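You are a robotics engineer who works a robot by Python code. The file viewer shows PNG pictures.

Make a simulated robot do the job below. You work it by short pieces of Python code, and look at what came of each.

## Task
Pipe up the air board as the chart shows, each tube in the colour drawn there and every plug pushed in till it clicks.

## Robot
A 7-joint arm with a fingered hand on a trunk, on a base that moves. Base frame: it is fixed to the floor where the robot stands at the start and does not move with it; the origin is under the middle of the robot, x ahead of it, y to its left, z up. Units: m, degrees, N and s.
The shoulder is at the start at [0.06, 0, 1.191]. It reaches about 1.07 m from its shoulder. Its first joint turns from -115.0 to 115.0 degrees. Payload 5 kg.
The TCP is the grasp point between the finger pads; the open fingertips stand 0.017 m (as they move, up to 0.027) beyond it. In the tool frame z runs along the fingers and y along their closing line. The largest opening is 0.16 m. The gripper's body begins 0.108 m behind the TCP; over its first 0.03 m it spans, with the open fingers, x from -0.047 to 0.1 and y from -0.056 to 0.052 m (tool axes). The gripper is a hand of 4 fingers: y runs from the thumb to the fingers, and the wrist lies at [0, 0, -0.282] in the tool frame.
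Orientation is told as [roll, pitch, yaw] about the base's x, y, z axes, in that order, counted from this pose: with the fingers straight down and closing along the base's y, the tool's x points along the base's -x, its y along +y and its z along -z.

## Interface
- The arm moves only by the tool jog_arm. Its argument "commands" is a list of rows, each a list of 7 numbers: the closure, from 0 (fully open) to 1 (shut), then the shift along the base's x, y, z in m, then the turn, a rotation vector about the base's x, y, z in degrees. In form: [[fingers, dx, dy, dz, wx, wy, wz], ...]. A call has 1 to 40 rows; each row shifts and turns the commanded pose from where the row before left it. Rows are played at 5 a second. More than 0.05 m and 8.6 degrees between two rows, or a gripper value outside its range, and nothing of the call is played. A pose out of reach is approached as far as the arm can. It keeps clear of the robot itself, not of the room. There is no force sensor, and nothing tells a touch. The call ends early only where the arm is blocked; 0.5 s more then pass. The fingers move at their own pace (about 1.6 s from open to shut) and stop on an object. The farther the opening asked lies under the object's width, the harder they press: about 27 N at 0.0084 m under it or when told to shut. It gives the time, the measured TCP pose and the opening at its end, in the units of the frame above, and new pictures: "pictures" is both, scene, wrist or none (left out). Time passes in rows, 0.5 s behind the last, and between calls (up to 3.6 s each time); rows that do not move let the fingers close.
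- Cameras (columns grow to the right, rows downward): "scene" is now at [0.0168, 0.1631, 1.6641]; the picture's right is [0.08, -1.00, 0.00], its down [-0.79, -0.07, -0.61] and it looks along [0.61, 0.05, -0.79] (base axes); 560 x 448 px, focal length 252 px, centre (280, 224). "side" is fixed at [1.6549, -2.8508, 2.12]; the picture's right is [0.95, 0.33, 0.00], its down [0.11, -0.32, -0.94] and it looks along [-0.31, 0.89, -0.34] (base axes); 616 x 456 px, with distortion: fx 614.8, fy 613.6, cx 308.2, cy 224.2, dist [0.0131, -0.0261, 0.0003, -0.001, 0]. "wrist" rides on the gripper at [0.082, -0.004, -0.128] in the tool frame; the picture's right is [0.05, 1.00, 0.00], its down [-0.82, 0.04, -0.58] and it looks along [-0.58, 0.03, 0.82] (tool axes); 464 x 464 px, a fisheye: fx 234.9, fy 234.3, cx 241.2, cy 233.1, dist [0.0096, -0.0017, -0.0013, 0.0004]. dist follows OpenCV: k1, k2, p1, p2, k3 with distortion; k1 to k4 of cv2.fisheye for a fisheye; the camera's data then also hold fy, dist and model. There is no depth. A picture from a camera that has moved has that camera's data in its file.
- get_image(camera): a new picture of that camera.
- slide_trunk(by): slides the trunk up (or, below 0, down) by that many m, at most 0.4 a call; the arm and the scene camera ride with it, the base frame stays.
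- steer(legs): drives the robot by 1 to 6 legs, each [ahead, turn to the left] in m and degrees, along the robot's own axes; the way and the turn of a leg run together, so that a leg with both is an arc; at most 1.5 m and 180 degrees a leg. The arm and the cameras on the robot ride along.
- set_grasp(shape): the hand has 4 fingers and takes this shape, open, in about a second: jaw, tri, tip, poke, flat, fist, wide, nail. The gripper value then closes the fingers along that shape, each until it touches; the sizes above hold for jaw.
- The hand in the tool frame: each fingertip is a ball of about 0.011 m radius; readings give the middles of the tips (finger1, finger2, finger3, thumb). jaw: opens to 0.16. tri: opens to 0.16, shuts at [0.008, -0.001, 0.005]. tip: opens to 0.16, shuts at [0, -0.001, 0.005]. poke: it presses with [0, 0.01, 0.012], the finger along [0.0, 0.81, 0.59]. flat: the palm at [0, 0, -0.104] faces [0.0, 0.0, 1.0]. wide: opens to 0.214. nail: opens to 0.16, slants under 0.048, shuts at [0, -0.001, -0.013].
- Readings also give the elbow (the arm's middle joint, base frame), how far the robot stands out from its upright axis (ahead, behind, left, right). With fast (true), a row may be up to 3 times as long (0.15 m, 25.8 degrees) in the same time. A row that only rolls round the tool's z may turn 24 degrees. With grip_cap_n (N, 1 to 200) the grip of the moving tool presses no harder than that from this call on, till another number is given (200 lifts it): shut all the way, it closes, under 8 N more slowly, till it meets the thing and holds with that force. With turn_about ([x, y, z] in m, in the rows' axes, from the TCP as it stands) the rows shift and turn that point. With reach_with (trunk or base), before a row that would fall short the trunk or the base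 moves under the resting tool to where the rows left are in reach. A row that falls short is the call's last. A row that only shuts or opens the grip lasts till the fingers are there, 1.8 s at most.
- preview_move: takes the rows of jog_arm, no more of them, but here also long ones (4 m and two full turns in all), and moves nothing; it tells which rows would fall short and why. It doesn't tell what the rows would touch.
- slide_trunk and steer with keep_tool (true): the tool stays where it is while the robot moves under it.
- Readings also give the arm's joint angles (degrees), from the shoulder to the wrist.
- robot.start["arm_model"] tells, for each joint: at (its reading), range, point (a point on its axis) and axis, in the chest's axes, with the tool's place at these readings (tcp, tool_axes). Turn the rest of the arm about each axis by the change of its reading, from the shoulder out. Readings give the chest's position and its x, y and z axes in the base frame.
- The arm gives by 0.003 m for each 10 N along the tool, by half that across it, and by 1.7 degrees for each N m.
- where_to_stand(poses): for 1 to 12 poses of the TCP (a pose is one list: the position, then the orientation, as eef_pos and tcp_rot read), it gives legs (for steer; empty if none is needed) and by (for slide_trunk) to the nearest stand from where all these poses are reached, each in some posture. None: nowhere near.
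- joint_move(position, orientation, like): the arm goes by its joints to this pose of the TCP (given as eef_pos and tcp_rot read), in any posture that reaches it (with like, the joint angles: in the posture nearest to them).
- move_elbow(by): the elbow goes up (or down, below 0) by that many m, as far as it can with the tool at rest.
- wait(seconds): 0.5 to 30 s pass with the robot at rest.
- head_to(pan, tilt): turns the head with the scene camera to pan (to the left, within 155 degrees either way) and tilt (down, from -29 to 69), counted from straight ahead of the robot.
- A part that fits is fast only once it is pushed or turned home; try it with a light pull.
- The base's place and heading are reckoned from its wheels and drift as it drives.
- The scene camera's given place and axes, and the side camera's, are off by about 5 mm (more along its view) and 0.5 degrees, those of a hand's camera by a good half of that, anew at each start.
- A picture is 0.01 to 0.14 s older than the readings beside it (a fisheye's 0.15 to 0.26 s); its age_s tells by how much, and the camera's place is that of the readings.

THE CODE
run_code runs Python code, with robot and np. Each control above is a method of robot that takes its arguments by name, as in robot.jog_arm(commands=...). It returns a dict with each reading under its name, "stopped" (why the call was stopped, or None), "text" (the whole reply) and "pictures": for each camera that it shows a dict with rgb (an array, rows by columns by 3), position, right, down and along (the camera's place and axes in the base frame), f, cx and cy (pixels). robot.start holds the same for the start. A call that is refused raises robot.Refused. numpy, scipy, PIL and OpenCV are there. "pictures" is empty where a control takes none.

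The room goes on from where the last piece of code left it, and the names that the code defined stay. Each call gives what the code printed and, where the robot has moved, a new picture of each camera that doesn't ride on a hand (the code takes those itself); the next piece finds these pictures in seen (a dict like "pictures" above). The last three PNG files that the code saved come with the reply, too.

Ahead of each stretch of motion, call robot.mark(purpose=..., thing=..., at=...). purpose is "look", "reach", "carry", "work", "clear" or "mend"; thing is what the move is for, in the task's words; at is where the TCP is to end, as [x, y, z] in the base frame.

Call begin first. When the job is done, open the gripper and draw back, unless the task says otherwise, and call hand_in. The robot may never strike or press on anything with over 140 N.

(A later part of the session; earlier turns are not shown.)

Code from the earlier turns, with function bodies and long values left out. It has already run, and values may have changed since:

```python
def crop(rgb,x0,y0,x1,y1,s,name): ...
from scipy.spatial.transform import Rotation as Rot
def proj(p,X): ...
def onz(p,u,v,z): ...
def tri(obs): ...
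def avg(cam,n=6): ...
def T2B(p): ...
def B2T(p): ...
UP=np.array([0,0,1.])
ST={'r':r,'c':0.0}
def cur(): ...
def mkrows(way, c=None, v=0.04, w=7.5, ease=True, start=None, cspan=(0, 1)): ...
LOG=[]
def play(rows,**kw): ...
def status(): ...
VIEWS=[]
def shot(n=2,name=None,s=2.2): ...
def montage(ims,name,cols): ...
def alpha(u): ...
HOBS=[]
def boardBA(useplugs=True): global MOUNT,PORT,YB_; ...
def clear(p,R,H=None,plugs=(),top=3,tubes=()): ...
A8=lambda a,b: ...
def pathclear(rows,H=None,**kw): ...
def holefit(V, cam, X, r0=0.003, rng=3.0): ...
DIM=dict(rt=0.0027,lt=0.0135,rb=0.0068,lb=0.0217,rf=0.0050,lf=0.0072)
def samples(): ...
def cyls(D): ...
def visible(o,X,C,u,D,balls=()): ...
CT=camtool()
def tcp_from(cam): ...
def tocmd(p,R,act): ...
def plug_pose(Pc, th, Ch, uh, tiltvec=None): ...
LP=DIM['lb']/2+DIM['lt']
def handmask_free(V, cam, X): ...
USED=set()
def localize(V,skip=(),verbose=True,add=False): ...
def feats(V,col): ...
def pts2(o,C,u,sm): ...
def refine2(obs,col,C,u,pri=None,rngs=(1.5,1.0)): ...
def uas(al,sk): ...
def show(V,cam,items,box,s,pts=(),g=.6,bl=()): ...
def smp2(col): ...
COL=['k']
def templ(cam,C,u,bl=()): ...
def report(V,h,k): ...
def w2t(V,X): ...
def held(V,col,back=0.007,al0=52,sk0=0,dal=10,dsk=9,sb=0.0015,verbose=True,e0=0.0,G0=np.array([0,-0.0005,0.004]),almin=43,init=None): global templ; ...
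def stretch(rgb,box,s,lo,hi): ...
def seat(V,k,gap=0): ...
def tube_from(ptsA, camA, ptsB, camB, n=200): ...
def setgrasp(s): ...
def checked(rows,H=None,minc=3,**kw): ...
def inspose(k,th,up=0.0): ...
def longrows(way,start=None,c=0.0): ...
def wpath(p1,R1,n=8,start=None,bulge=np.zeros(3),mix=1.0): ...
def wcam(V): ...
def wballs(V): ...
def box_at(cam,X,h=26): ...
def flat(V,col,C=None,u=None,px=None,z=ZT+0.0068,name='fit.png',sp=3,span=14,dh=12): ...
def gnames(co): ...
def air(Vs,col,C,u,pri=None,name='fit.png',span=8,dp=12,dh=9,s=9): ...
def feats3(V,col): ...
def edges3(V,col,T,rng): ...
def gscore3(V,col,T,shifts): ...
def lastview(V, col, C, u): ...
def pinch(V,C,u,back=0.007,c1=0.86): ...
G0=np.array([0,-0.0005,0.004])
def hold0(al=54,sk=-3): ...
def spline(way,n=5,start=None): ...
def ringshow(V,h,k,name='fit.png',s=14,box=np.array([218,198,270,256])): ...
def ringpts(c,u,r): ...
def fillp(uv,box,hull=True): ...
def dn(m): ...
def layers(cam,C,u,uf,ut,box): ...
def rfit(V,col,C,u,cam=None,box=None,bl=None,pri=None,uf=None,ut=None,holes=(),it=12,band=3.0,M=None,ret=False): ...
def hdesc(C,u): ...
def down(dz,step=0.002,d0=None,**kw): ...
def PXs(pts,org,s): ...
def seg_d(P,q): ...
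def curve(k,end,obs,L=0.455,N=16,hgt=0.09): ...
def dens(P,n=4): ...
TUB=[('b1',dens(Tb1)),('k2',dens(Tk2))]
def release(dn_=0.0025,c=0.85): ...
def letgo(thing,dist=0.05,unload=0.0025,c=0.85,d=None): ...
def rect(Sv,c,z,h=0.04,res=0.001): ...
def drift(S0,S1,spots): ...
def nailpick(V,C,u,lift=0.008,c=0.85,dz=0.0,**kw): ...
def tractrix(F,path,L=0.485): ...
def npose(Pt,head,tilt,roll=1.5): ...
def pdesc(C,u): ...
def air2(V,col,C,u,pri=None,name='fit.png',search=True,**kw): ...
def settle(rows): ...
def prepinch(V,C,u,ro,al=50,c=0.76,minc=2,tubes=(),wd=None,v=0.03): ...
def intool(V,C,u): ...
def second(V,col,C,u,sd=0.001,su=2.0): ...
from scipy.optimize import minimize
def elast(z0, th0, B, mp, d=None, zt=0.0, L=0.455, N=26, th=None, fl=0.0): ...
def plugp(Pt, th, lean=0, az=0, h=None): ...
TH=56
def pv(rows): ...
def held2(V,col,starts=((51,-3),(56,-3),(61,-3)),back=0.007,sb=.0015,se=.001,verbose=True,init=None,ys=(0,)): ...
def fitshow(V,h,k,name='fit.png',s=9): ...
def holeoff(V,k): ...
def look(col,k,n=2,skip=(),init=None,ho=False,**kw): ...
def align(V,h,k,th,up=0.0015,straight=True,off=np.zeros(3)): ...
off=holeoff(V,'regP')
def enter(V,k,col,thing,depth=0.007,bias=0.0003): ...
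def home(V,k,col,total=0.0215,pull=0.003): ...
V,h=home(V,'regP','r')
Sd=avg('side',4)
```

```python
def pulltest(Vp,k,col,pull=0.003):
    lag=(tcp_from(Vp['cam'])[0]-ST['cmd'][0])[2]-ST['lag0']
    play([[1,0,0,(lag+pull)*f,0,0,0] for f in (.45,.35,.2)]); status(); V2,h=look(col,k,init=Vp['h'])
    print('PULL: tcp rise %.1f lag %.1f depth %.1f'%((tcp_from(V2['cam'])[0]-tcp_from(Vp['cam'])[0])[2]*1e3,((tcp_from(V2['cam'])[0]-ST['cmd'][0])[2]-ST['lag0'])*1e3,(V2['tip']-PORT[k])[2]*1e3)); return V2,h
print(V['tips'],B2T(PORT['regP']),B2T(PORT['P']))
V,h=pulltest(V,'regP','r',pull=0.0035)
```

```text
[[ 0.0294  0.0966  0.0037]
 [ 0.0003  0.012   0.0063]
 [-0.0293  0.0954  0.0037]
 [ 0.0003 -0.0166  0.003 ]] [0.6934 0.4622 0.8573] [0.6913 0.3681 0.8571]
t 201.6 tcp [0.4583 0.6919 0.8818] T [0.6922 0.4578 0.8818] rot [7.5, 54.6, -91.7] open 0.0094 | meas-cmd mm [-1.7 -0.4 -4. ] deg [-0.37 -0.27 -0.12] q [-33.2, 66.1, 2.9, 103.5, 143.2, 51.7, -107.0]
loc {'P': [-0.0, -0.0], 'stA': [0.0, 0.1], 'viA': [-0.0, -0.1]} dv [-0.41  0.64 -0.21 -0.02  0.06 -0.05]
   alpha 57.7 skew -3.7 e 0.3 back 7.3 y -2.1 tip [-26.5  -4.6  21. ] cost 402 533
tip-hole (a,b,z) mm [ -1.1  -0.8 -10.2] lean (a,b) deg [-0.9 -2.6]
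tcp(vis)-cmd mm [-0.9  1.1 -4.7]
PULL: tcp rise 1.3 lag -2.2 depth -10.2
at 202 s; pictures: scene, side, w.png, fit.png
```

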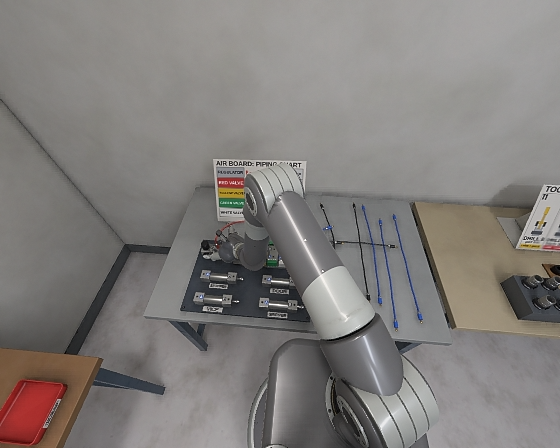

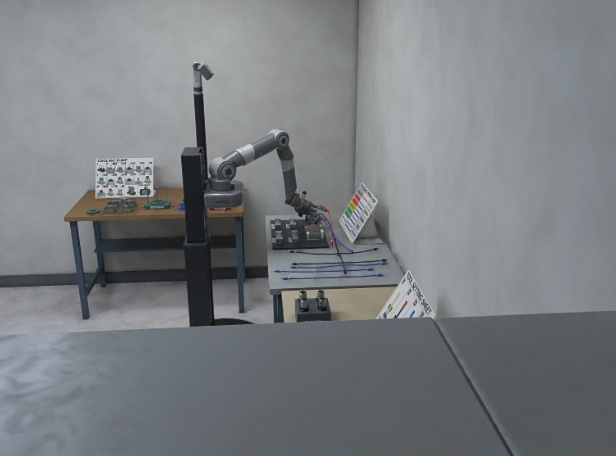

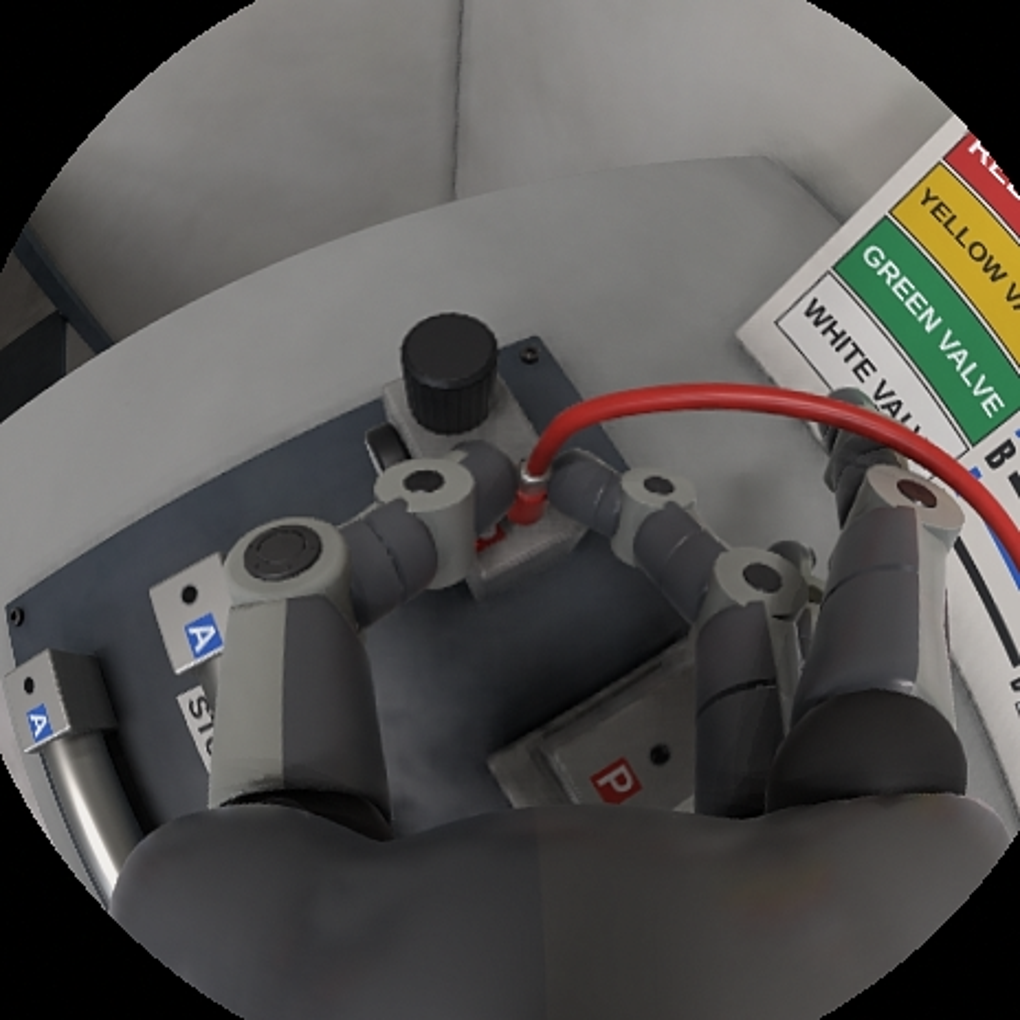

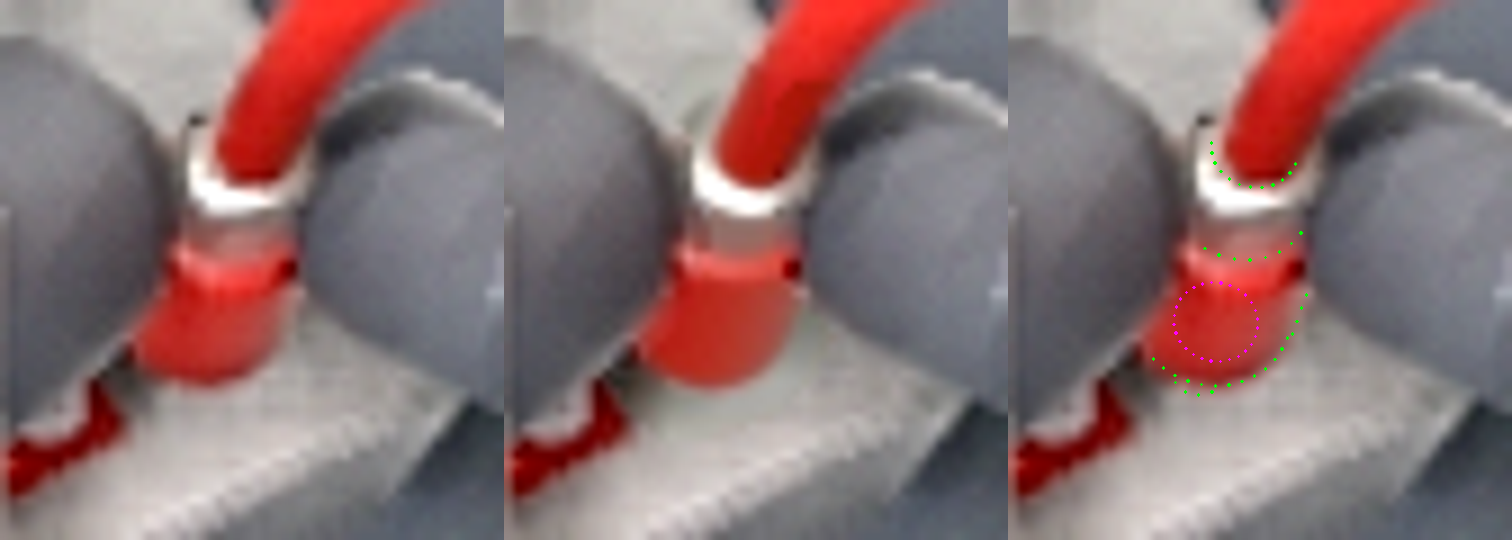

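```python
Vp=V
play([[1,0,0,0.002,0,0,0]]); status(); V,h=look('r','regP',init=h)
print('rise %.1f lag %.1f'%((tcp_from(V['cam'])[0]-tcp_from(Vp['cam'])[0])[2]*1e3,((tcp_from(V['cam'])[0]-ST['cmd'][0])[2]-ST['lag0'])*1e3))
```

```text
t 202.2 tcp [0.458  0.6921 0.8858] T [0.692  0.4581 0.8858] rot [7.5, 54.6, -91.7] open 0.0093 | meas-cmd mm [-2.  -0.2 -2. ] deg [-0.37 -0.27 -0.12] q [-33.3, 65.8, 2.9, 103.7, 143.3, 51.6, -106.9]
loc {'P': [-0.0, -0.0], 'stA': [0.0, 0.1], 'viA': [-0.0, -0.1]} dv [-1.06  0.56 -0.12 -0.02  0.1  -0.06]
   alpha 58.5 skew -4.7 e -0.2 back 6.7 y -2.3 tip [-26.3  -5.4  19.9] cost 376 515
tip-hole (a,b,z) mm [-1.7 -0.9 -7.7] lean (a,b) deg [-2.2 -2.8]
tcp(vis)-cmd mm [-0.4  1.4 -4.9]
rise 1.8 lag -2.5
at 202 s; pictures: scene, side, w.png, fit.png
```

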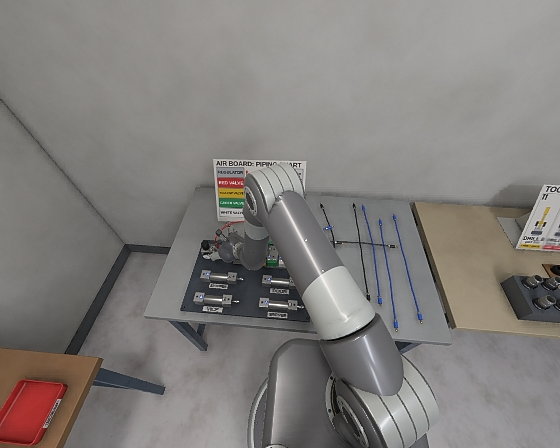

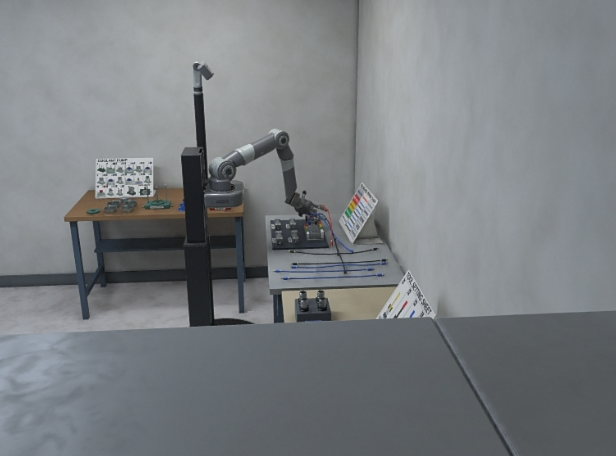

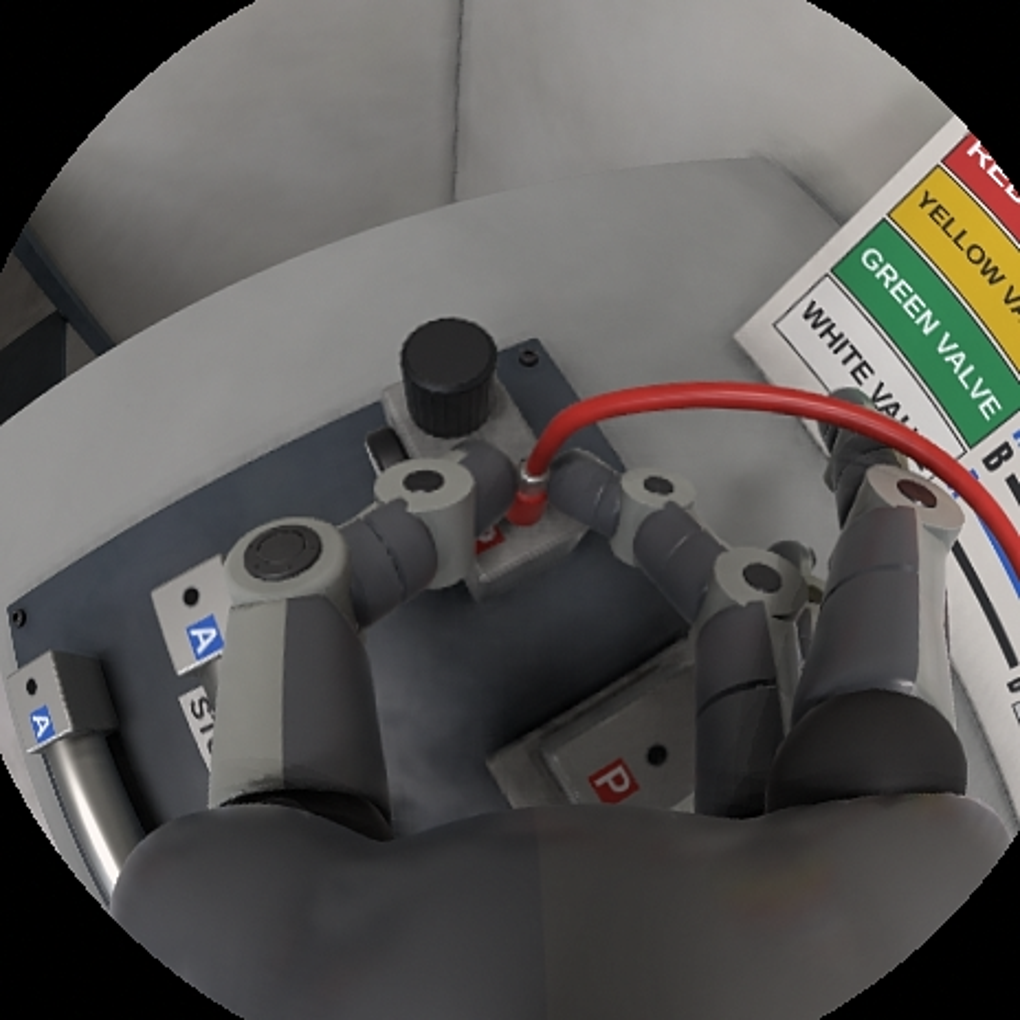

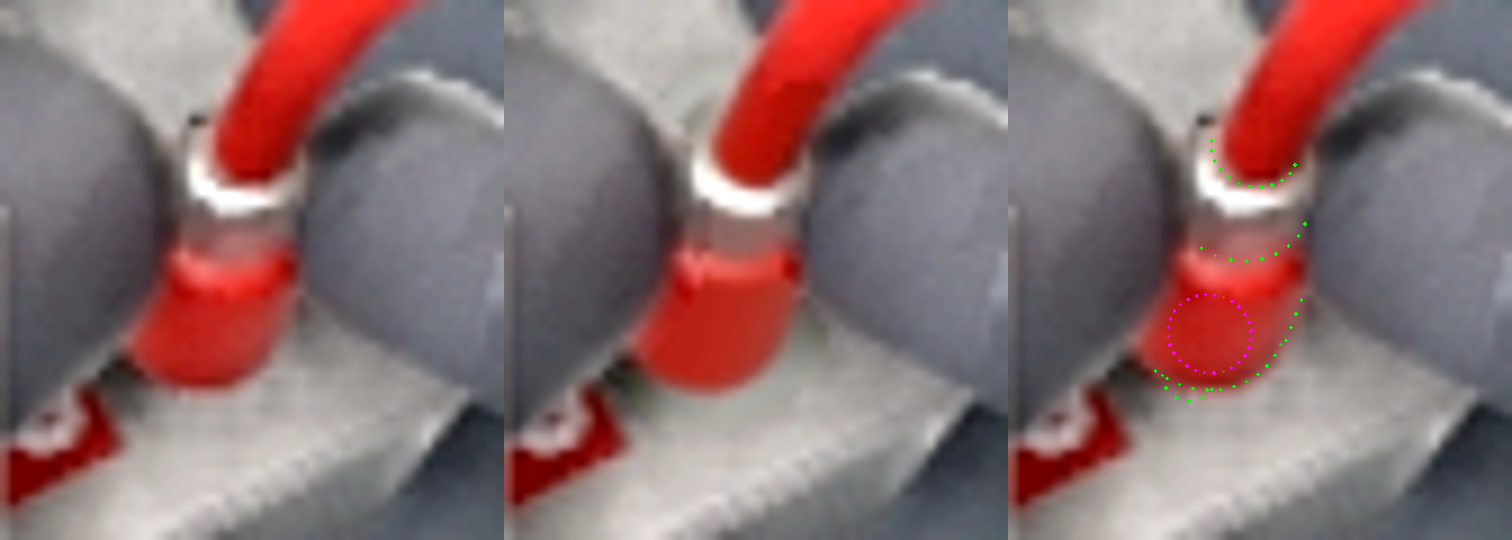

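```python
robot.mark(purpose='mend',thing='red plug did not latch: lift it clear and press again',at=[float(x) for x in tcp_from(V['cam'])[0]])
play(settle([[1,0,0,0.0028,0,0,0]]*3)); status(); V,h=look('r','regP',init=h,ho=True)
```

```text
t 203.2 tcp [0.4596 0.6932 0.8965] T [0.6939 0.4585 0.8965] rot [7.6, 55.0, -91.7] open 0.0093 | meas-cmd mm [-0.4  0.9  0.3] deg [ 0.03 -0.34 -0.2 ] q [-33.1, 64.4, 2.9, 104.5, 143.1, 51.4, -106.5]
loc {'P': [-0.0, -0.0], 'stA': [-0.0, 0.1], 'viA': [-0.0, -0.1]} dv [-1.08  1.33 -0.22 -0.08  0.09 -0.08]
   alpha 57.3 skew -5.7 e -0.3 back 6.9 y -2.2 tip [-26.1  -5.8  20.5] cost 441 531
tip-hole (a,b,z) mm [0.  0.6 4.9] lean (a,b) deg [-2.3 -0.8]
hole shift px [-0.19 -0.74] mm [0.2 0.6 0. ] gain 67
tcp(vis)-cmd mm [ 1.3  1.9 -0.5]
at 204 s; pictures: scene, side, w.png, fit.png
```

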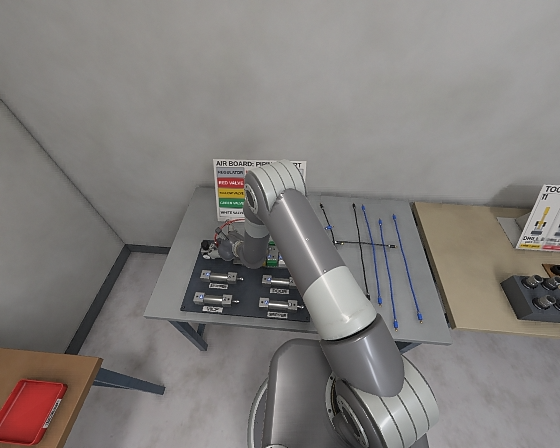

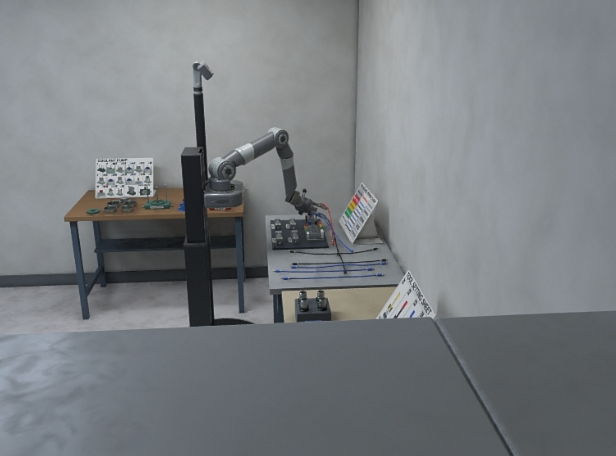

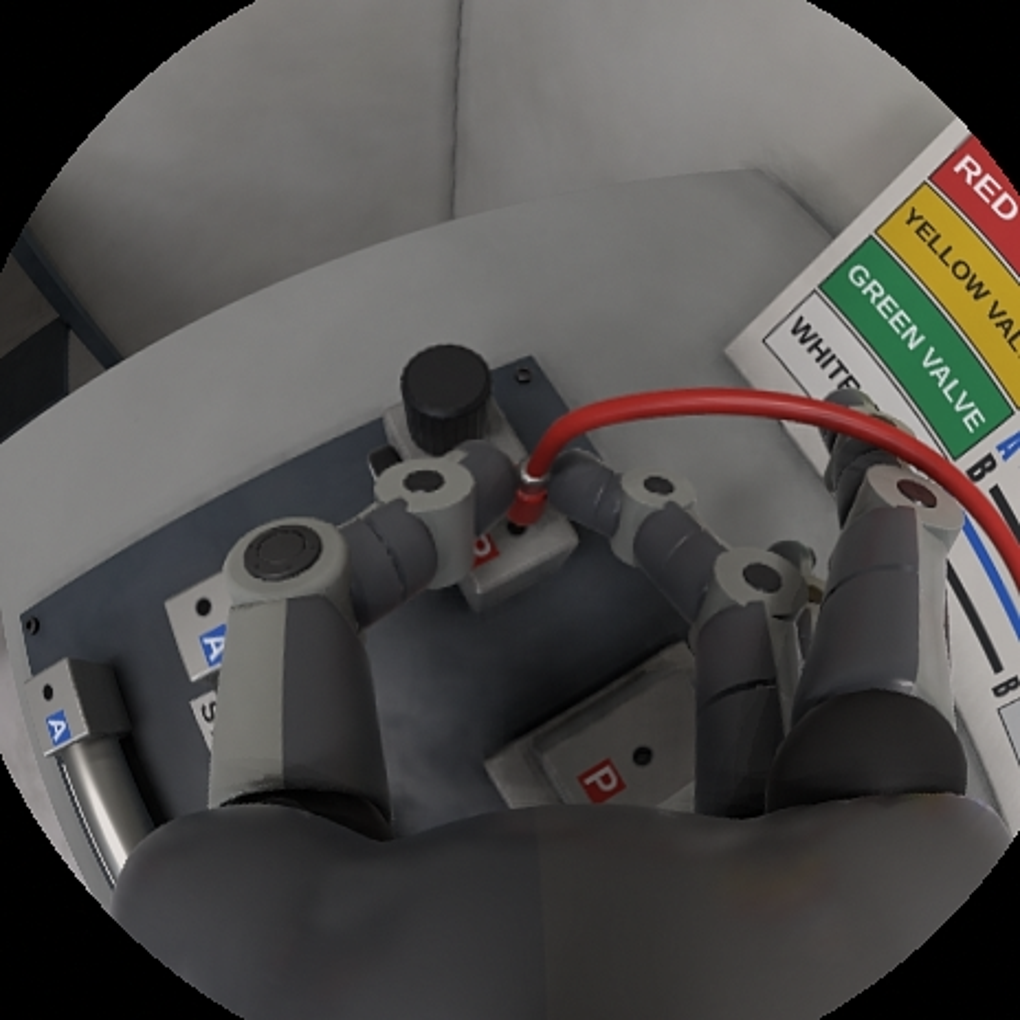

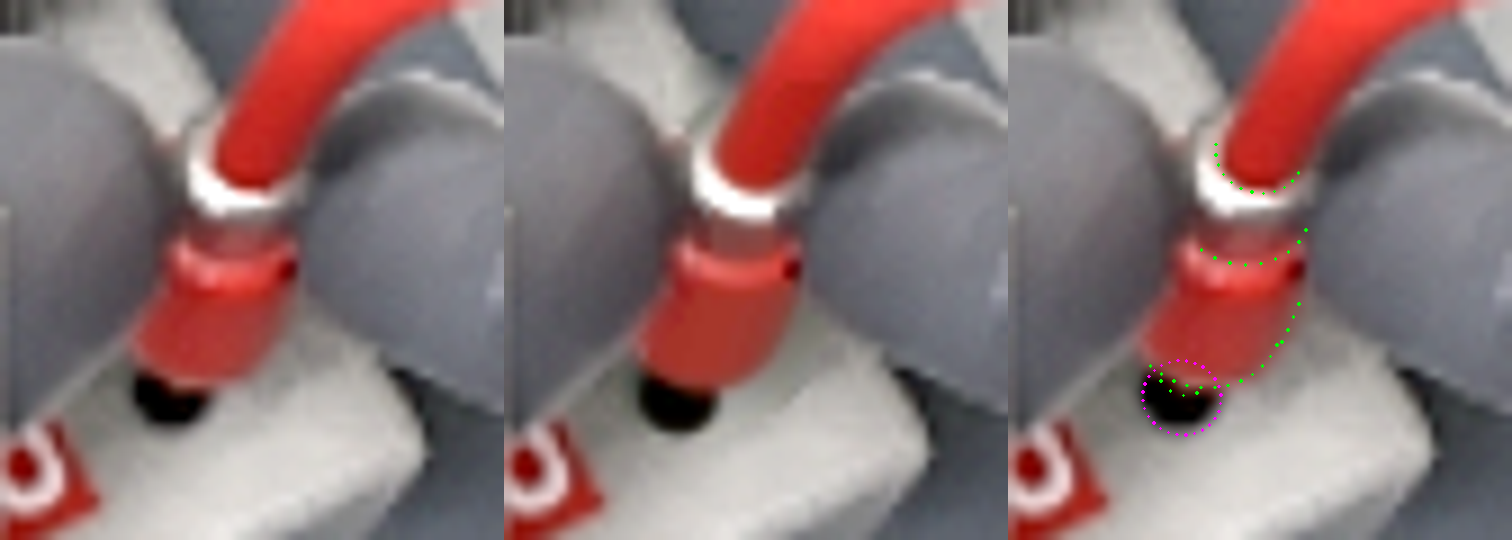

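```python
print(len(HOBS),[len(d) for _,d in HOBS])
obs=[]; U0=set(USED)
for i,W_ in enumerate(VIEWS):
    if 'cam' in W_ and i<59:
        W2=dict(W_); USED.clear(); USED.update({'RB','RA'} if i>52 else {'RB'})
        try: cam=localize(W2,skip=('regP',),verbose=False)
        except Exception as e: continue
        uv=proj(cam,PORT['regP'])
        if 10<uv[0]<450 and 10<uv[1]<360 and handmask_free(W2,cam,PORT['regP']):
            hf=holefit(W2,cam,PORT['regP'],0.0034)
            if hf and hf[2]<.3 and hf[3]>25: obs.append((cam,*hf[0])); print(i,np.round(B2T(cam['position']),3),np.round(hf[0]-uv,2),round(hf[1]*1e3,2))
USED.clear(); USED.update(U0)
obs+= [(V['cam'],*proj(V['cam'],PORT['regP']+V['off']))]*3
print(B2T(tri(obs)[0]),B2T(PORT['regP']))
```

```text
6 [14, 16, 4, 1, 8, 9]
32 [0.678 0.278 1.065] [ 0.01 -0.19] 3.48
33 [0.662 0.263 1.031] [ 0.05 -0.18] 3.22
35 [0.661 0.263 1.026] [-0.14 -0.3 ] 3.35
36 [0.66  0.263 1.028] [ 0.06 -0.45] 3.32
37 [0.66  0.263 1.022] [-0.09 -0.15] 3.27
38 [0.659 0.262 1.018] [-0.1 -0.4] 3.28
39 [0.659 0.262 1.015] [-0.07 -0.35] 3.19
40 [0.657 0.262 1.015] [-0.12 -0.49] 3.23
41 [0.659 0.262 1.015] [ 0.   -0.13] 3.23
42 [0.66  0.264 1.017] [-0.11 -0.38] 3.22
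43 [0.66  0.264 1.017] [-0.13 -0.36] 3.23
44 [0.659 0.263 1.017] [-0.13 -0.34] 3.23
45 [0.56  0.211 1.08 ] [ 0.03 -0.07] 3.05
53 [0.621 0.348 1.039] [ 0.38 -0.14] 3.42
54 [0.619 0.345 1.034] [-0.17  0.21] 3.44
55 [0.619 0.347 1.027] [ 0.8  -0.38] 3.33
56 [0.618 0.347 1.019] [0.11 0.46] 3.45
57 [0.619 0.346 1.021] [0.22 0.28] 3.45
58 [0.619 0.346 1.021] [0.26 0.32] 3.45
[0.6934 0.4625 0.8572] [0.6934 0.4622 0.8573]
at 204 s; pictures: none, as the robot has not moved
```

```python
def seatfit(W_,k,col,g0=0.001):
    cam=W_['cam']; pri=lambda c,v:np.r_[(c-PORT[k])[:2]/.0002,np.degrees(v[:2])/.4]
    f=rfit(W_,col,PORT[k]+UP*(DIM['lb']/2+g0),-UP,cam=cam,bl=wballs(W_),pri=pri,box=box_at(cam,PORT[k]+UP*.015,24),band=2.5)
    return f
ims=[]; U0=set(USED)
for i in (45,46,53,56,58):
    W_=dict(VIEWS[i]); USED.clear(); USED.update({'RB','RA'} if i>52 else {'RB'}); localize(W_,verbose=False)
    f=seatfit(W_,'RB','k'); print(i,'gap',np.round(B2T(f['C']-PORT['RB']-UP*DIM['lb']/2)*1e3,1),'cost %.0f'%f['cost'])
    COL[0]='k'; ims.append(show(W_,W_['cam'],[(PORT['RB']+UP*DIM['lb']/2,-UP)],f['box'],10,g=.5))
USED.clear(); USED.update(U0); montage(ims,'fit.png',3)
```

```text
45 gap [ 0.2 -0.2  1.2] cost 538
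46 gap [ 0.3 -0.4  1.1] cost 525
53 gap [-0.2 -0.7  3. ] cost 290
56 gap [-0.2 -0.6  2.7] cost 517
58 gap [0.1 0.1 2.5] cost 878
at 204 s; pictures: fit.png
```

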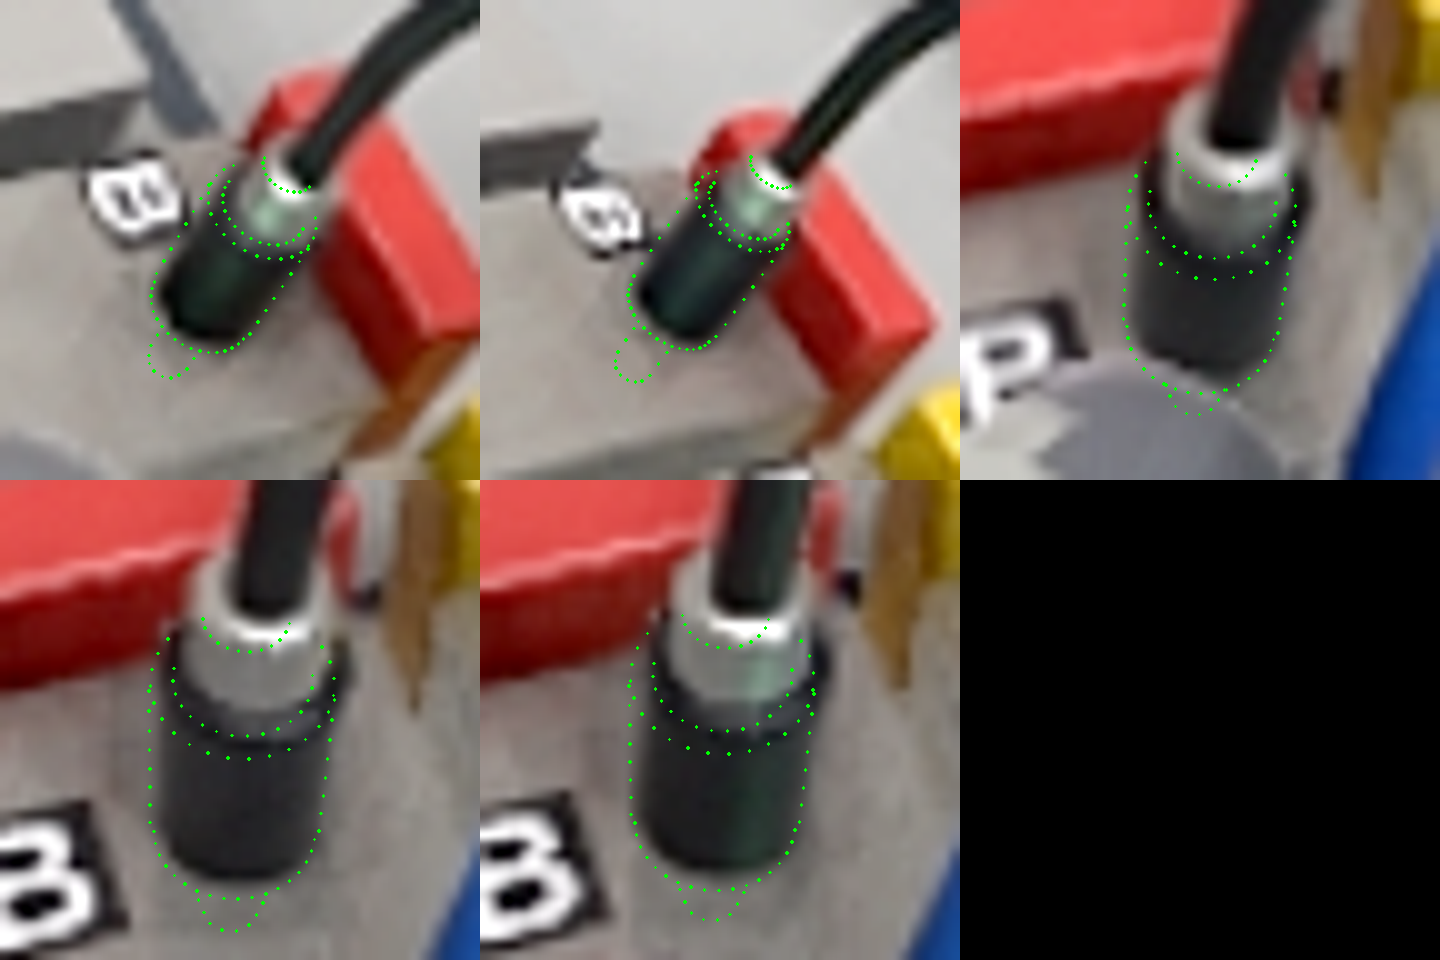

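```python
def state(k,col,h,tag=''):
    V=shot(1); localize(V,skip=(k,),verbose=False); p,R=tcp_from(V['cam']); h=held2(V,col,init=h,verbose=False); V['h']=h; V['tip']=p+R@(h[0]+h[1]*LP); V['off']=np.zeros(3)
    w=-R[:,2]*[1,1,0]; w/=np.linalg.norm(w); y=np.cross(UP,w); F=np.array([w,y,UP]); Q=p+R@G0-PORT[k]
    print(tag,'pinch-hole(w,y,z)',np.round(F@Q*1e3,1),'tip',np.round(F@(V['tip']-PORT[k])*1e3,1),'vis-cmd',np.round(F@(p-ST['cmd'][0])*1e3,1),'al %.1f sk %.1f'%(alpha(h[1]),np.degrees(np.arcsin(h[1][1]))),'th',V['tips'][3],'f2',V['tips'][1]); return V,h,w
V,h,w=state('regP','r',h,'free')
robot.mark(purpose='work',thing='press the red plug home in the regulator port P',at=[float(x) for x in tcp_from(V['cam'])[0]-UP*0.018])
d0=T2B([-0.0011,-0.0009,0])
play([[1]+list(map(float,d0))+[0,0,0]]+[[1,0,0,-0.003,0,0,0]]*4); V,h,w=state('regP','r',h,'in')
play([[1]+list(map(float,-UP*0.003-w*0.0004))+[0,0,0]]*3); V,h,w=state('regP','r',h,'9 more')
```

```text
free pinch-hole(w,y,z) [-1.7  2.5 35.7] tip [-0.5 -0.3  4. ] vis-cmd [-2.  -0.  -0.9] al 57.5 sk -5.5 th [-0.0001 -0.0176  0.0027] f2 [0.0003 0.012  0.0063]
in pinch-hole(w,y,z) [-0.1  1.5 28.6] tip [ 1.1 -1.1 -2.7] vis-cmd [-1.7 -0.7  4. ] al 57.3 sk -5.0 th [-0.0001 -0.0176  0.0027] f2 [0.0003 0.012  0.0063]
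9 more pinch-hole(w,y,z) [-0.3  1.4 22.4] tip [ 0.9 -0.6 -9. ] vis-cmd [-0.7 -0.8  6.8] al 57.8 sk -4.2 th [-0.0001 -0.0176  0.0027] f2 [0.0003 0.012  0.0063]
at 210 s; pictures: scene, side
```

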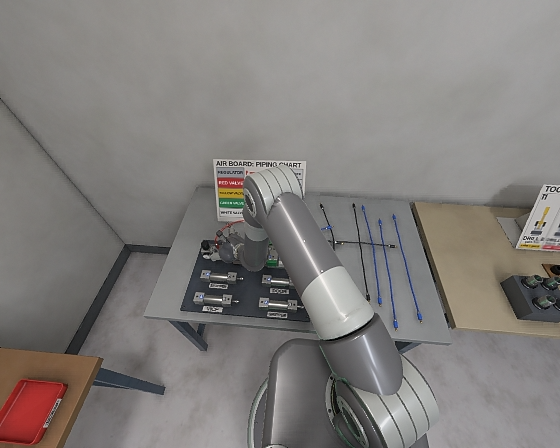

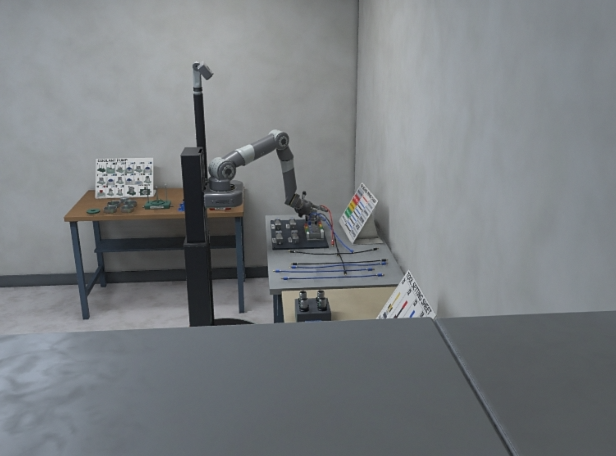

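```python
play([[1]+list(map(float,-w*0.0015))+[0,0,0],[1]+list(map(float,-UP*0.002-w*0.0004))+[0,0,0],[1,0,0,0,0,0,0]]); V,h,w=state('regP','r',h,'fwd+2')
play([[1]+list(map(float,-UP*0.003-w*0.001))+[0,0,0],[1,0,0,0,0,0,0]]); V,h,w=state('regP','r',h,'3 more')
```

```text
fwd+2 pinch-hole(w,y,z) [-0.8  1.4 20.4] tip [  0.8  -0.7 -11. ] vis-cmd [ 0.7 -0.8  6.8] al 58.3 sk -4.9 th [-0.0001 -0.0176  0.0027] f2 [0.0003 0.012  0.0063]
3 more pinch-hole(w,y,z) [-1.2  1.6 20. ] tip [  0.8  -0.7 -11.3] vis-cmd [ 1.3 -0.6  9.4] al 58.5 sk -5.0 th [-0.0005 -0.0178  0.0032] f2 [0.0005 0.0122 0.005 ]
at 211 s; pictures: scene, side
```

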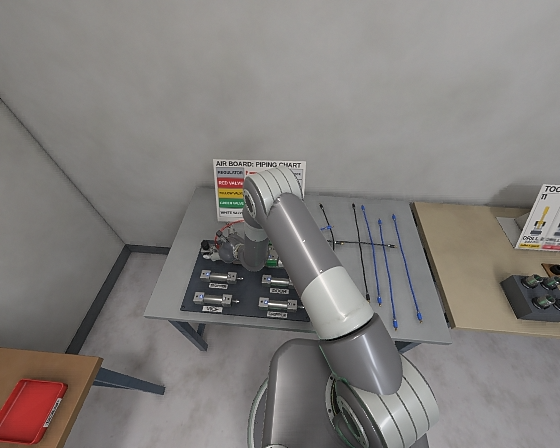

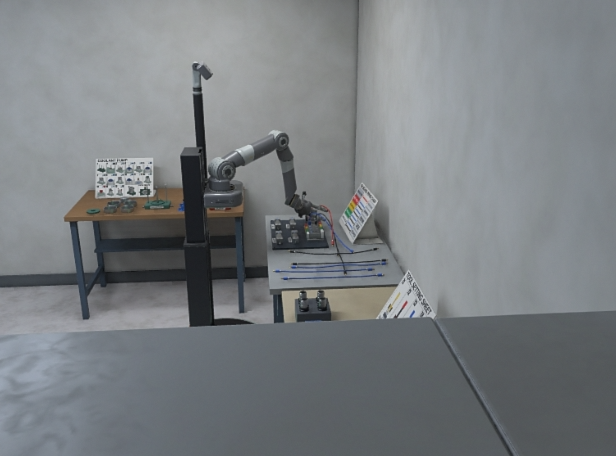

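```python
U0=set(USED)
for i,k,col,hh in [(j,'RB','k',hold0(56,-6)) for j in range(36,45)]+[(j,'RA','b',hold0(54,-3)) for j in (54,55,56,57)]:
    W_=dict(VIEWS[i]); USED.clear(); USED.update({'RB'} if i>52 else set()); localize(W_,skip=(k,),verbose=False); p,R=tcp_from(W_['cam'])
    hh=held2(W_,col,init=hh,verbose=False); print(i,k,'pinch z %.1f'%((p+R@G0-PORT[k])[2]*1e3),'tip',np.round(B2T(p+R@(hh[0]+hh[1]*LP)-PORT[k])*1e3,1),hdesc(*hh),'open',W_['open'],'cost %.0f'%W_['fit']['cost'])
USED.clear(); USED.update(U0)
for l in LOG:
    if 60<l[0]<100 and abs(B2T(l[1])[0]-0.70)<.02 and l[1][2]<0.9: print(l[0],np.round(B2T(l[1]),4),np.round((np.array(l[3])-l[1])*1e3,1))
```

```text
36 RB pinch z 32.5 tip [0.4 0.  0.7] alpha 59.9 skew -3.6 e 0.3 back 7.6 y 0.4 tip [-27.5  -2.1  20.2] open 0.0111 cost 455
37 RB pinch z 26.8 tip [-0.3  0.4 -4.6] alpha 59.3 skew -4.8 e 0.1 back 7.1 y 0.9 tip [-26.9  -2.3  20.1] open 0.0112 cost 368
38 RB pinch z 23.1 tip [-0.4 -0.1 -9. ] alpha 60.2 skew -5.4 e 0.3 back 7.8 y 1.2 tip [-27.7  -2.3  20.2] open 0.0112 cost 411
39 RB pinch z 20.3 tip [ -0.1  -0.6 -11.3] alpha 60.1 skew -4.2 e 0.1 back 7.4 y 0.9 tip [-27.4  -1.9  19.9] open 0.0112 cost 437
40 RB pinch z 19.9 tip [ -0.7  -0.6 -11.3] alpha 60.2 skew -4.9 e -0.1 back 7.0 y 0.8 tip [-27.2  -2.3  19.4] open 0.0113 cost 435
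41 RB pinch z 19.8 tip [ -0.6  -0.9 -11.3] alpha 59.9 skew -4.2 e -0.3 back 6.8 y 0.8 tip [-27.1  -2.   19.4] open 0.0112 cost 409
42 RB pinch z 21.2 tip [ 0.5  1.  -9.7] alpha 57.9 skew -3.8 e 0.2 back 6.6 y 0.8 tip [-26.1  -1.8  20.7] open 0.0111 cost 451
43 RB pinch z 21.2 tip [ 0.4  1.  -9.6] alpha 57.9 skew -3.8 e 0.2 back 6.5 y 0.7 tip [-26.   -1.9  20.5] open 0.0111 cost 426
44 RB pinch z 21.3 tip [  0.1   1.2 -10.2] alpha 58.0 skew -4.8 e 0.5 back 7.2 y 0.9 tip [-26.4  -2.2  21.1] open 0.01 cost 475
54 RA pinch z 32.8 tip [ 0.2 -0.7  1.5] alpha 54.4 skew -1.8 e 0.2 back 6.9 y -0.2 tip [-25.3  -1.7  22.4] open 0.0118 cost 432
55 RA pinch z 27.4 tip [-1.1  0.3 -4.5] alpha 55.3 skew -1.5 e 0.4 back 7.5 y -0.0 tip [-26.   -1.3  22.5] open 0.0118 cost 368
56 RA pinch z 18.8 tip [ -0.9   0.7 -12.3] alpha 56.1 skew -2.5 e 0.1 back 6.7 y 0.4 tip [-25.7  -1.5  21.4] open 0.0118 cost 404
57 RA pinch z 19.9 tip [ -1.2   0.4 -11.4] alpha 55.8 skew -2.4 e 0.2 back 7.0 y -0.1 tip [-25.8  -1.9  21.7] open 0.011 cost 371
77.9 [0.7066 0.3131 0.8963] [-0.1 -0.7 -0. ]
84.7 [0.7069 0.314  0.8863] [-0.  -1.6  4.6]
86.3 [0.7048 0.3137 0.8938] [ 0.7 -1.4 -1.4]
87.5 [0.7045 0.3138 0.8858] [ 0.6 -1.2 -0.2]
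88.6 [0.7045 0.3138 0.8798] [ 0.6 -0.2  3. ]
89.2 [0.7045 0.3138 0.8758] [0.1 0.5 5.3]
89.9 [0.7045 0.3138 0.8718] [-0.1  0.3  8.9]
90.9 [0.7045 0.3138 0.8813] [ 0.   0.3 -0.2]
91.8 [0.7045 0.3138 0.8853] [-0.1 -0.1 -4.1]
92.7 [0.7045 0.3138 0.8853] [-0.6 -1.3 -4.1]
94.2 [0.7045 0.3138 0.8853] [ 0.2 -0.2 -1. ]
at 211 s; pictures: none, as the robot has not moved
```

```python
d=UP*0.0165+w*0.005
play([[1]+list(map(float,d*f))+[0,0,0] for f in (.35,.3,.2,.15)]+[[1,0,0,0,0,0,0]]); V,h,w=state('regP','r',h,'pull'); status()
```

```text
pull pinch-hole(w,y,z) [ 0.4  2.  22.7] tip [ 1.  -0.7 -8.4] vis-cmd [-2.1 -0.2 -4.3] al 55.6 sk -4.7 th [ 0.0005 -0.0175  0.0046] f2 [-0.0002  0.0118  0.006 ]
t 212.6 tcp [0.4597 0.6903 0.8837] T [0.6929 0.4558 0.8837] rot [7.6, 54.7, -91.7] open 0.0092 | meas-cmd mm [ 0.5  0.2 -3. ] deg [-0.27 -0.33 -0.2 ] q [-33.7, 65.9, 2.3, 103.9, 142.9, 52.3, -106.5]
at 213 s; pictures: scene, side
```

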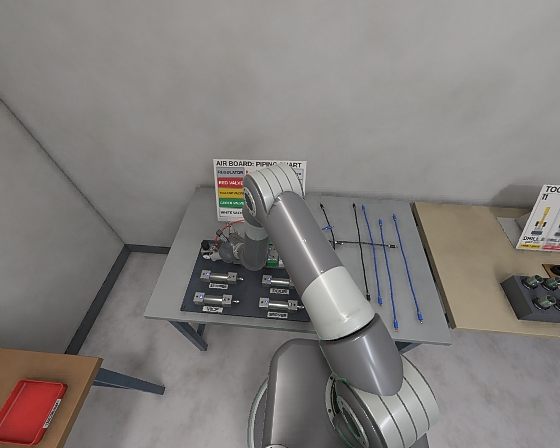

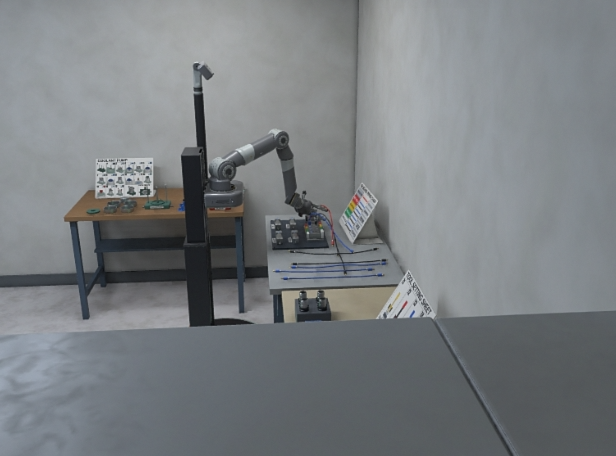

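```python
robot.mark(purpose='mend',thing='red plug not home: grip it higher and press again',at=[float(x) for x in tcp_from(V['cam'])[0]+UP*0.003])
d=-UP*0.0028-w*0.0012
play([[1]+list(map(float,d))+[0,0,0],[0.87,0,0,0,0,0,0],[0.87,0,0,0.0062,0,0,0],[0.87,0,0,0,0,0,0]]); status()
V=shot(2,'w.png'); localize(V,skip=('regP',)); p,R=tcp_from(V['cam'])
f=seatfit(V,'regP','r',g0=0.003); print('gap',np.round(B2T(f['C']-PORT['regP']-UP*DIM['lb']/2)*1e3,1),'cost %.0f'%f['cost'])
Cw,uw=air2(V,'r',f['C'],f['u'],search=False,name='fit.png'); print('free fit gap',np.round(B2T(Cw+uw*DIM['lb']/2-PORT['regP'])*1e3,1)); intool(V,f['C'],f['u']); intool(V,Cw,uw); print(V['tips'])
```

```text
t 214.3 tcp [0.4592 0.6917 0.8897] T [0.693  0.4573 0.8897] rot [7.7, 54.9, -91.7] open 0.0205 | meas-cmd mm [-0.2  0.4 -0.4] deg [-0.07 -0.39 -0.28] q [-33.8, 65.3, 2.3, 104.1, 143.1, 52.1, -106.3]
loc {'P': [-0.0, -0.0], 'stA': [0.1, 0.0], 'viA': [-0.1, 0.0]} dv [ 0.15  0.92 -0.47 -0.04  0.04 -0.03]
gap [ 0.5 -0.3  2.7] cost 658
air2: T [0.6981 0.4653 0.8575] head 199.3 pitch 87.0 cost 549 n 662 dist 0.1841
free fit gap [  4.1   3.1 -10.7]
in tool: alpha 55.0 skew -5.2 | e -1.8 back 15.2 y -0.5
in tool: alpha 56.7 skew -7.0 | e 4.0 back 28.4 y 2.5
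[[ 0.0302  0.1264 -0.0159]
 [ 0.      0.0205  0.0055]
 [-0.0299  0.1243 -0.0149]
 [ 0.0003 -0.0235  0.0038]]
at 215 s; pictures: scene, side, w.png, fit.png
```

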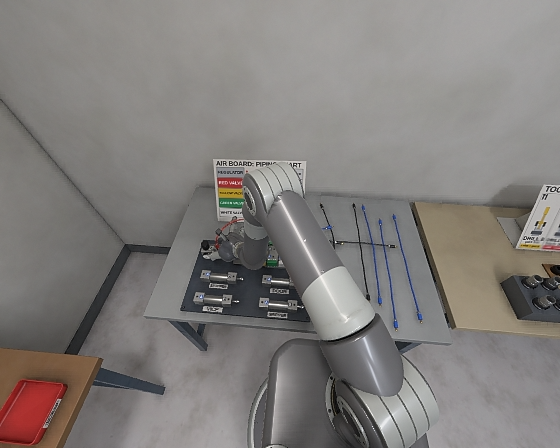

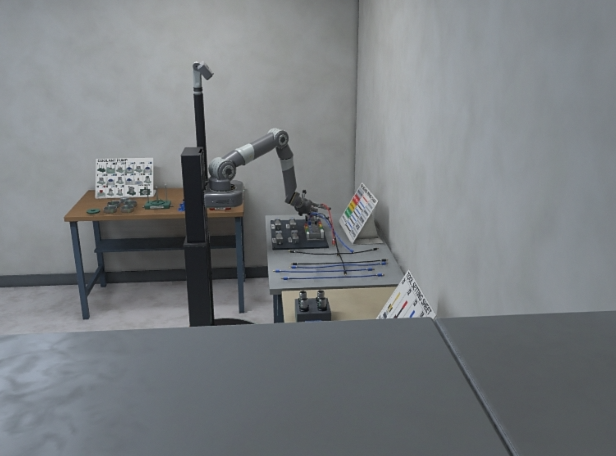

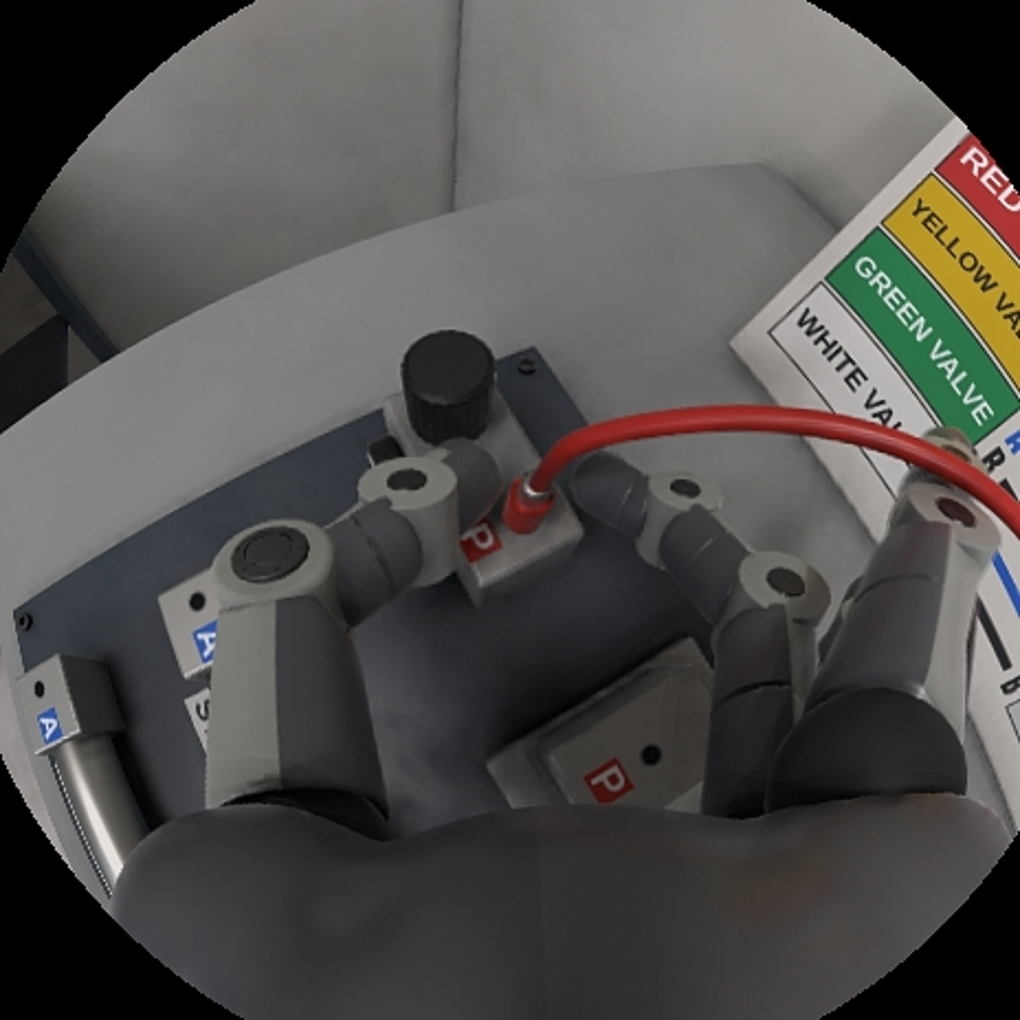

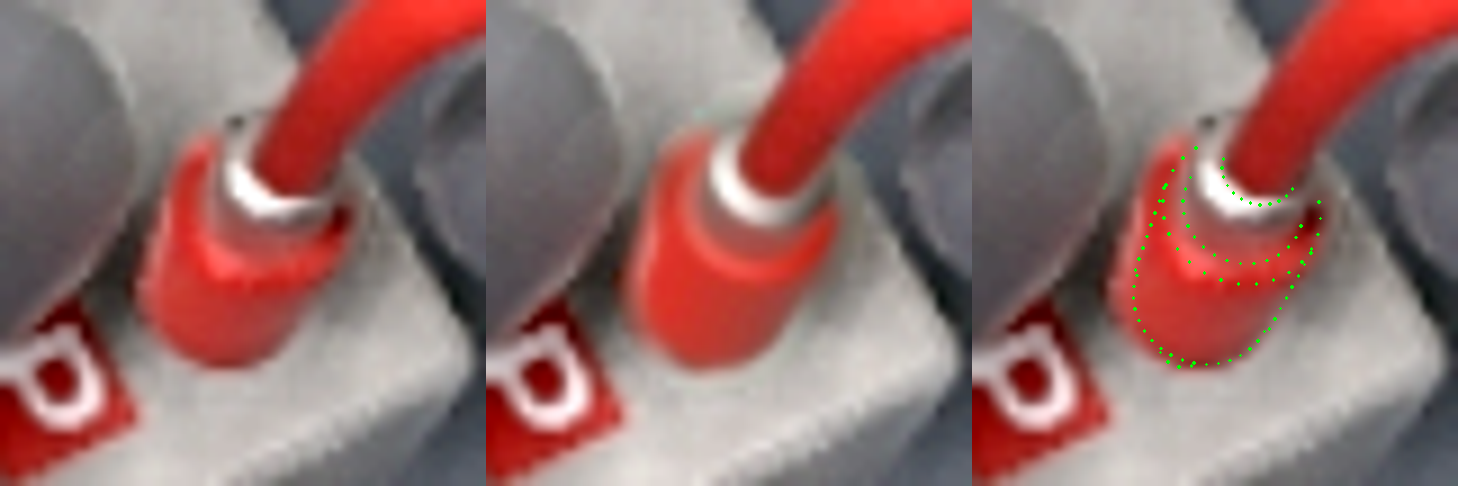

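```python
def state(k,col,h,tag='',back=0.007,sb=.0015,se=.001):
    V=shot(1); localize(V,skip=(k,),verbose=False); p,R=tcp_from(V['cam']); h=held2(V,col,init=h,verbose=False,back=back,sb=sb,se=se); V['h']=h; V['tip']=p+R@(h[0]+h[1]*LP); V['off']=np.zeros(3)
    w=-R[:,2]*[1,1,0]; w/=np.linalg.norm(w); y=np.cross(UP,w); F=np.array([w,y,UP]); Q=p+R@G0-PORT[k]; V['Q']=F@Q; V['lag']=F@(p-ST['cmd'][0])
    print(tag,'pinch-hole(w,y,z)',np.round(F@Q*1e3,1),'tip',np.round(F@(V['tip']-PORT[k])*1e3,1),'vis-cmd',np.round(V['lag']*1e3,1),hdesc(*h)[:42],'open',V['open'],'rot',np.round(F@np.degrees(Rot.from_matrix(R@ST['cmd'][1].T).as_rotvec()),2)); return V,h,w
play([[0.87]+list(map(float,w*0.0013-UP*0.001))+[0,0,0],[1,0,0,0,0,0,0]])
h=(G0+uas(55,-5)*0.014+[0,-.001,0],uas(55,-5)); V,h,w=state('regP','r',h,'closed',back=0.014)
robot.mark(purpose='work',thing='press the red plug home in the regulator port P',at=[float(x) for x in tcp_from(V['cam'])[0]-UP*0.003])
for i in range(3):
    play([[1]+list(map(float,-UP*0.002-w*0.0006))+[0,0,0]]*2+[[1,0,0,0,0,0,0]]); V,h,w=state('regP','r',h,'push%d'%i,back=0.014)
    if V['lag'][2]>0.007: break
fitshow(V,h,'regP')
```

```text
closed pinch-hole(w,y,z) [ 0.4  0.7 29.1] tip [ 0.5 -1.  -9.3] vis-cmd [-2.2 -1.5 -0.4] alpha 54.1 skew -5.9 e -0.8 back 14.1 y -0 open 0.0063 rot [ 0.16  0.17 -0.14]
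push0 pinch-hole(w,y,z) [-0.5  0.5 28.6] tip [-0.3 -0.5 -9.9] vis-cmd [-2.  -1.7  3.2] alpha 54.6 skew -5.1 e -0.8 back 14.2 y -0 open 0.0069 rot [ 0.08  0.32 -0.16]
push1 pinch-hole(w,y,z) [-1.5  0.2 26.4] tip [ -1.5   0.1 -12.1] vis-cmd [-1.8 -1.9  4.9] alpha 54.4 skew -3.9 e -0.8 back 14.1 y -0 open 0.007 rot [ 0.1   0.42 -0.19]
push2 pinch-hole(w,y,z) [-1.9  0.1 26.2] tip [ -1.7   0.6 -12.2] vis-cmd [-0.9 -2.   8.7] alpha 54.7 skew -3.5 e -0.9 back 14.0 y 0. open 0.007 rot [ 0.09  0.73 -0.25]
at 219 s; pictures: scene, side, fit.png
```

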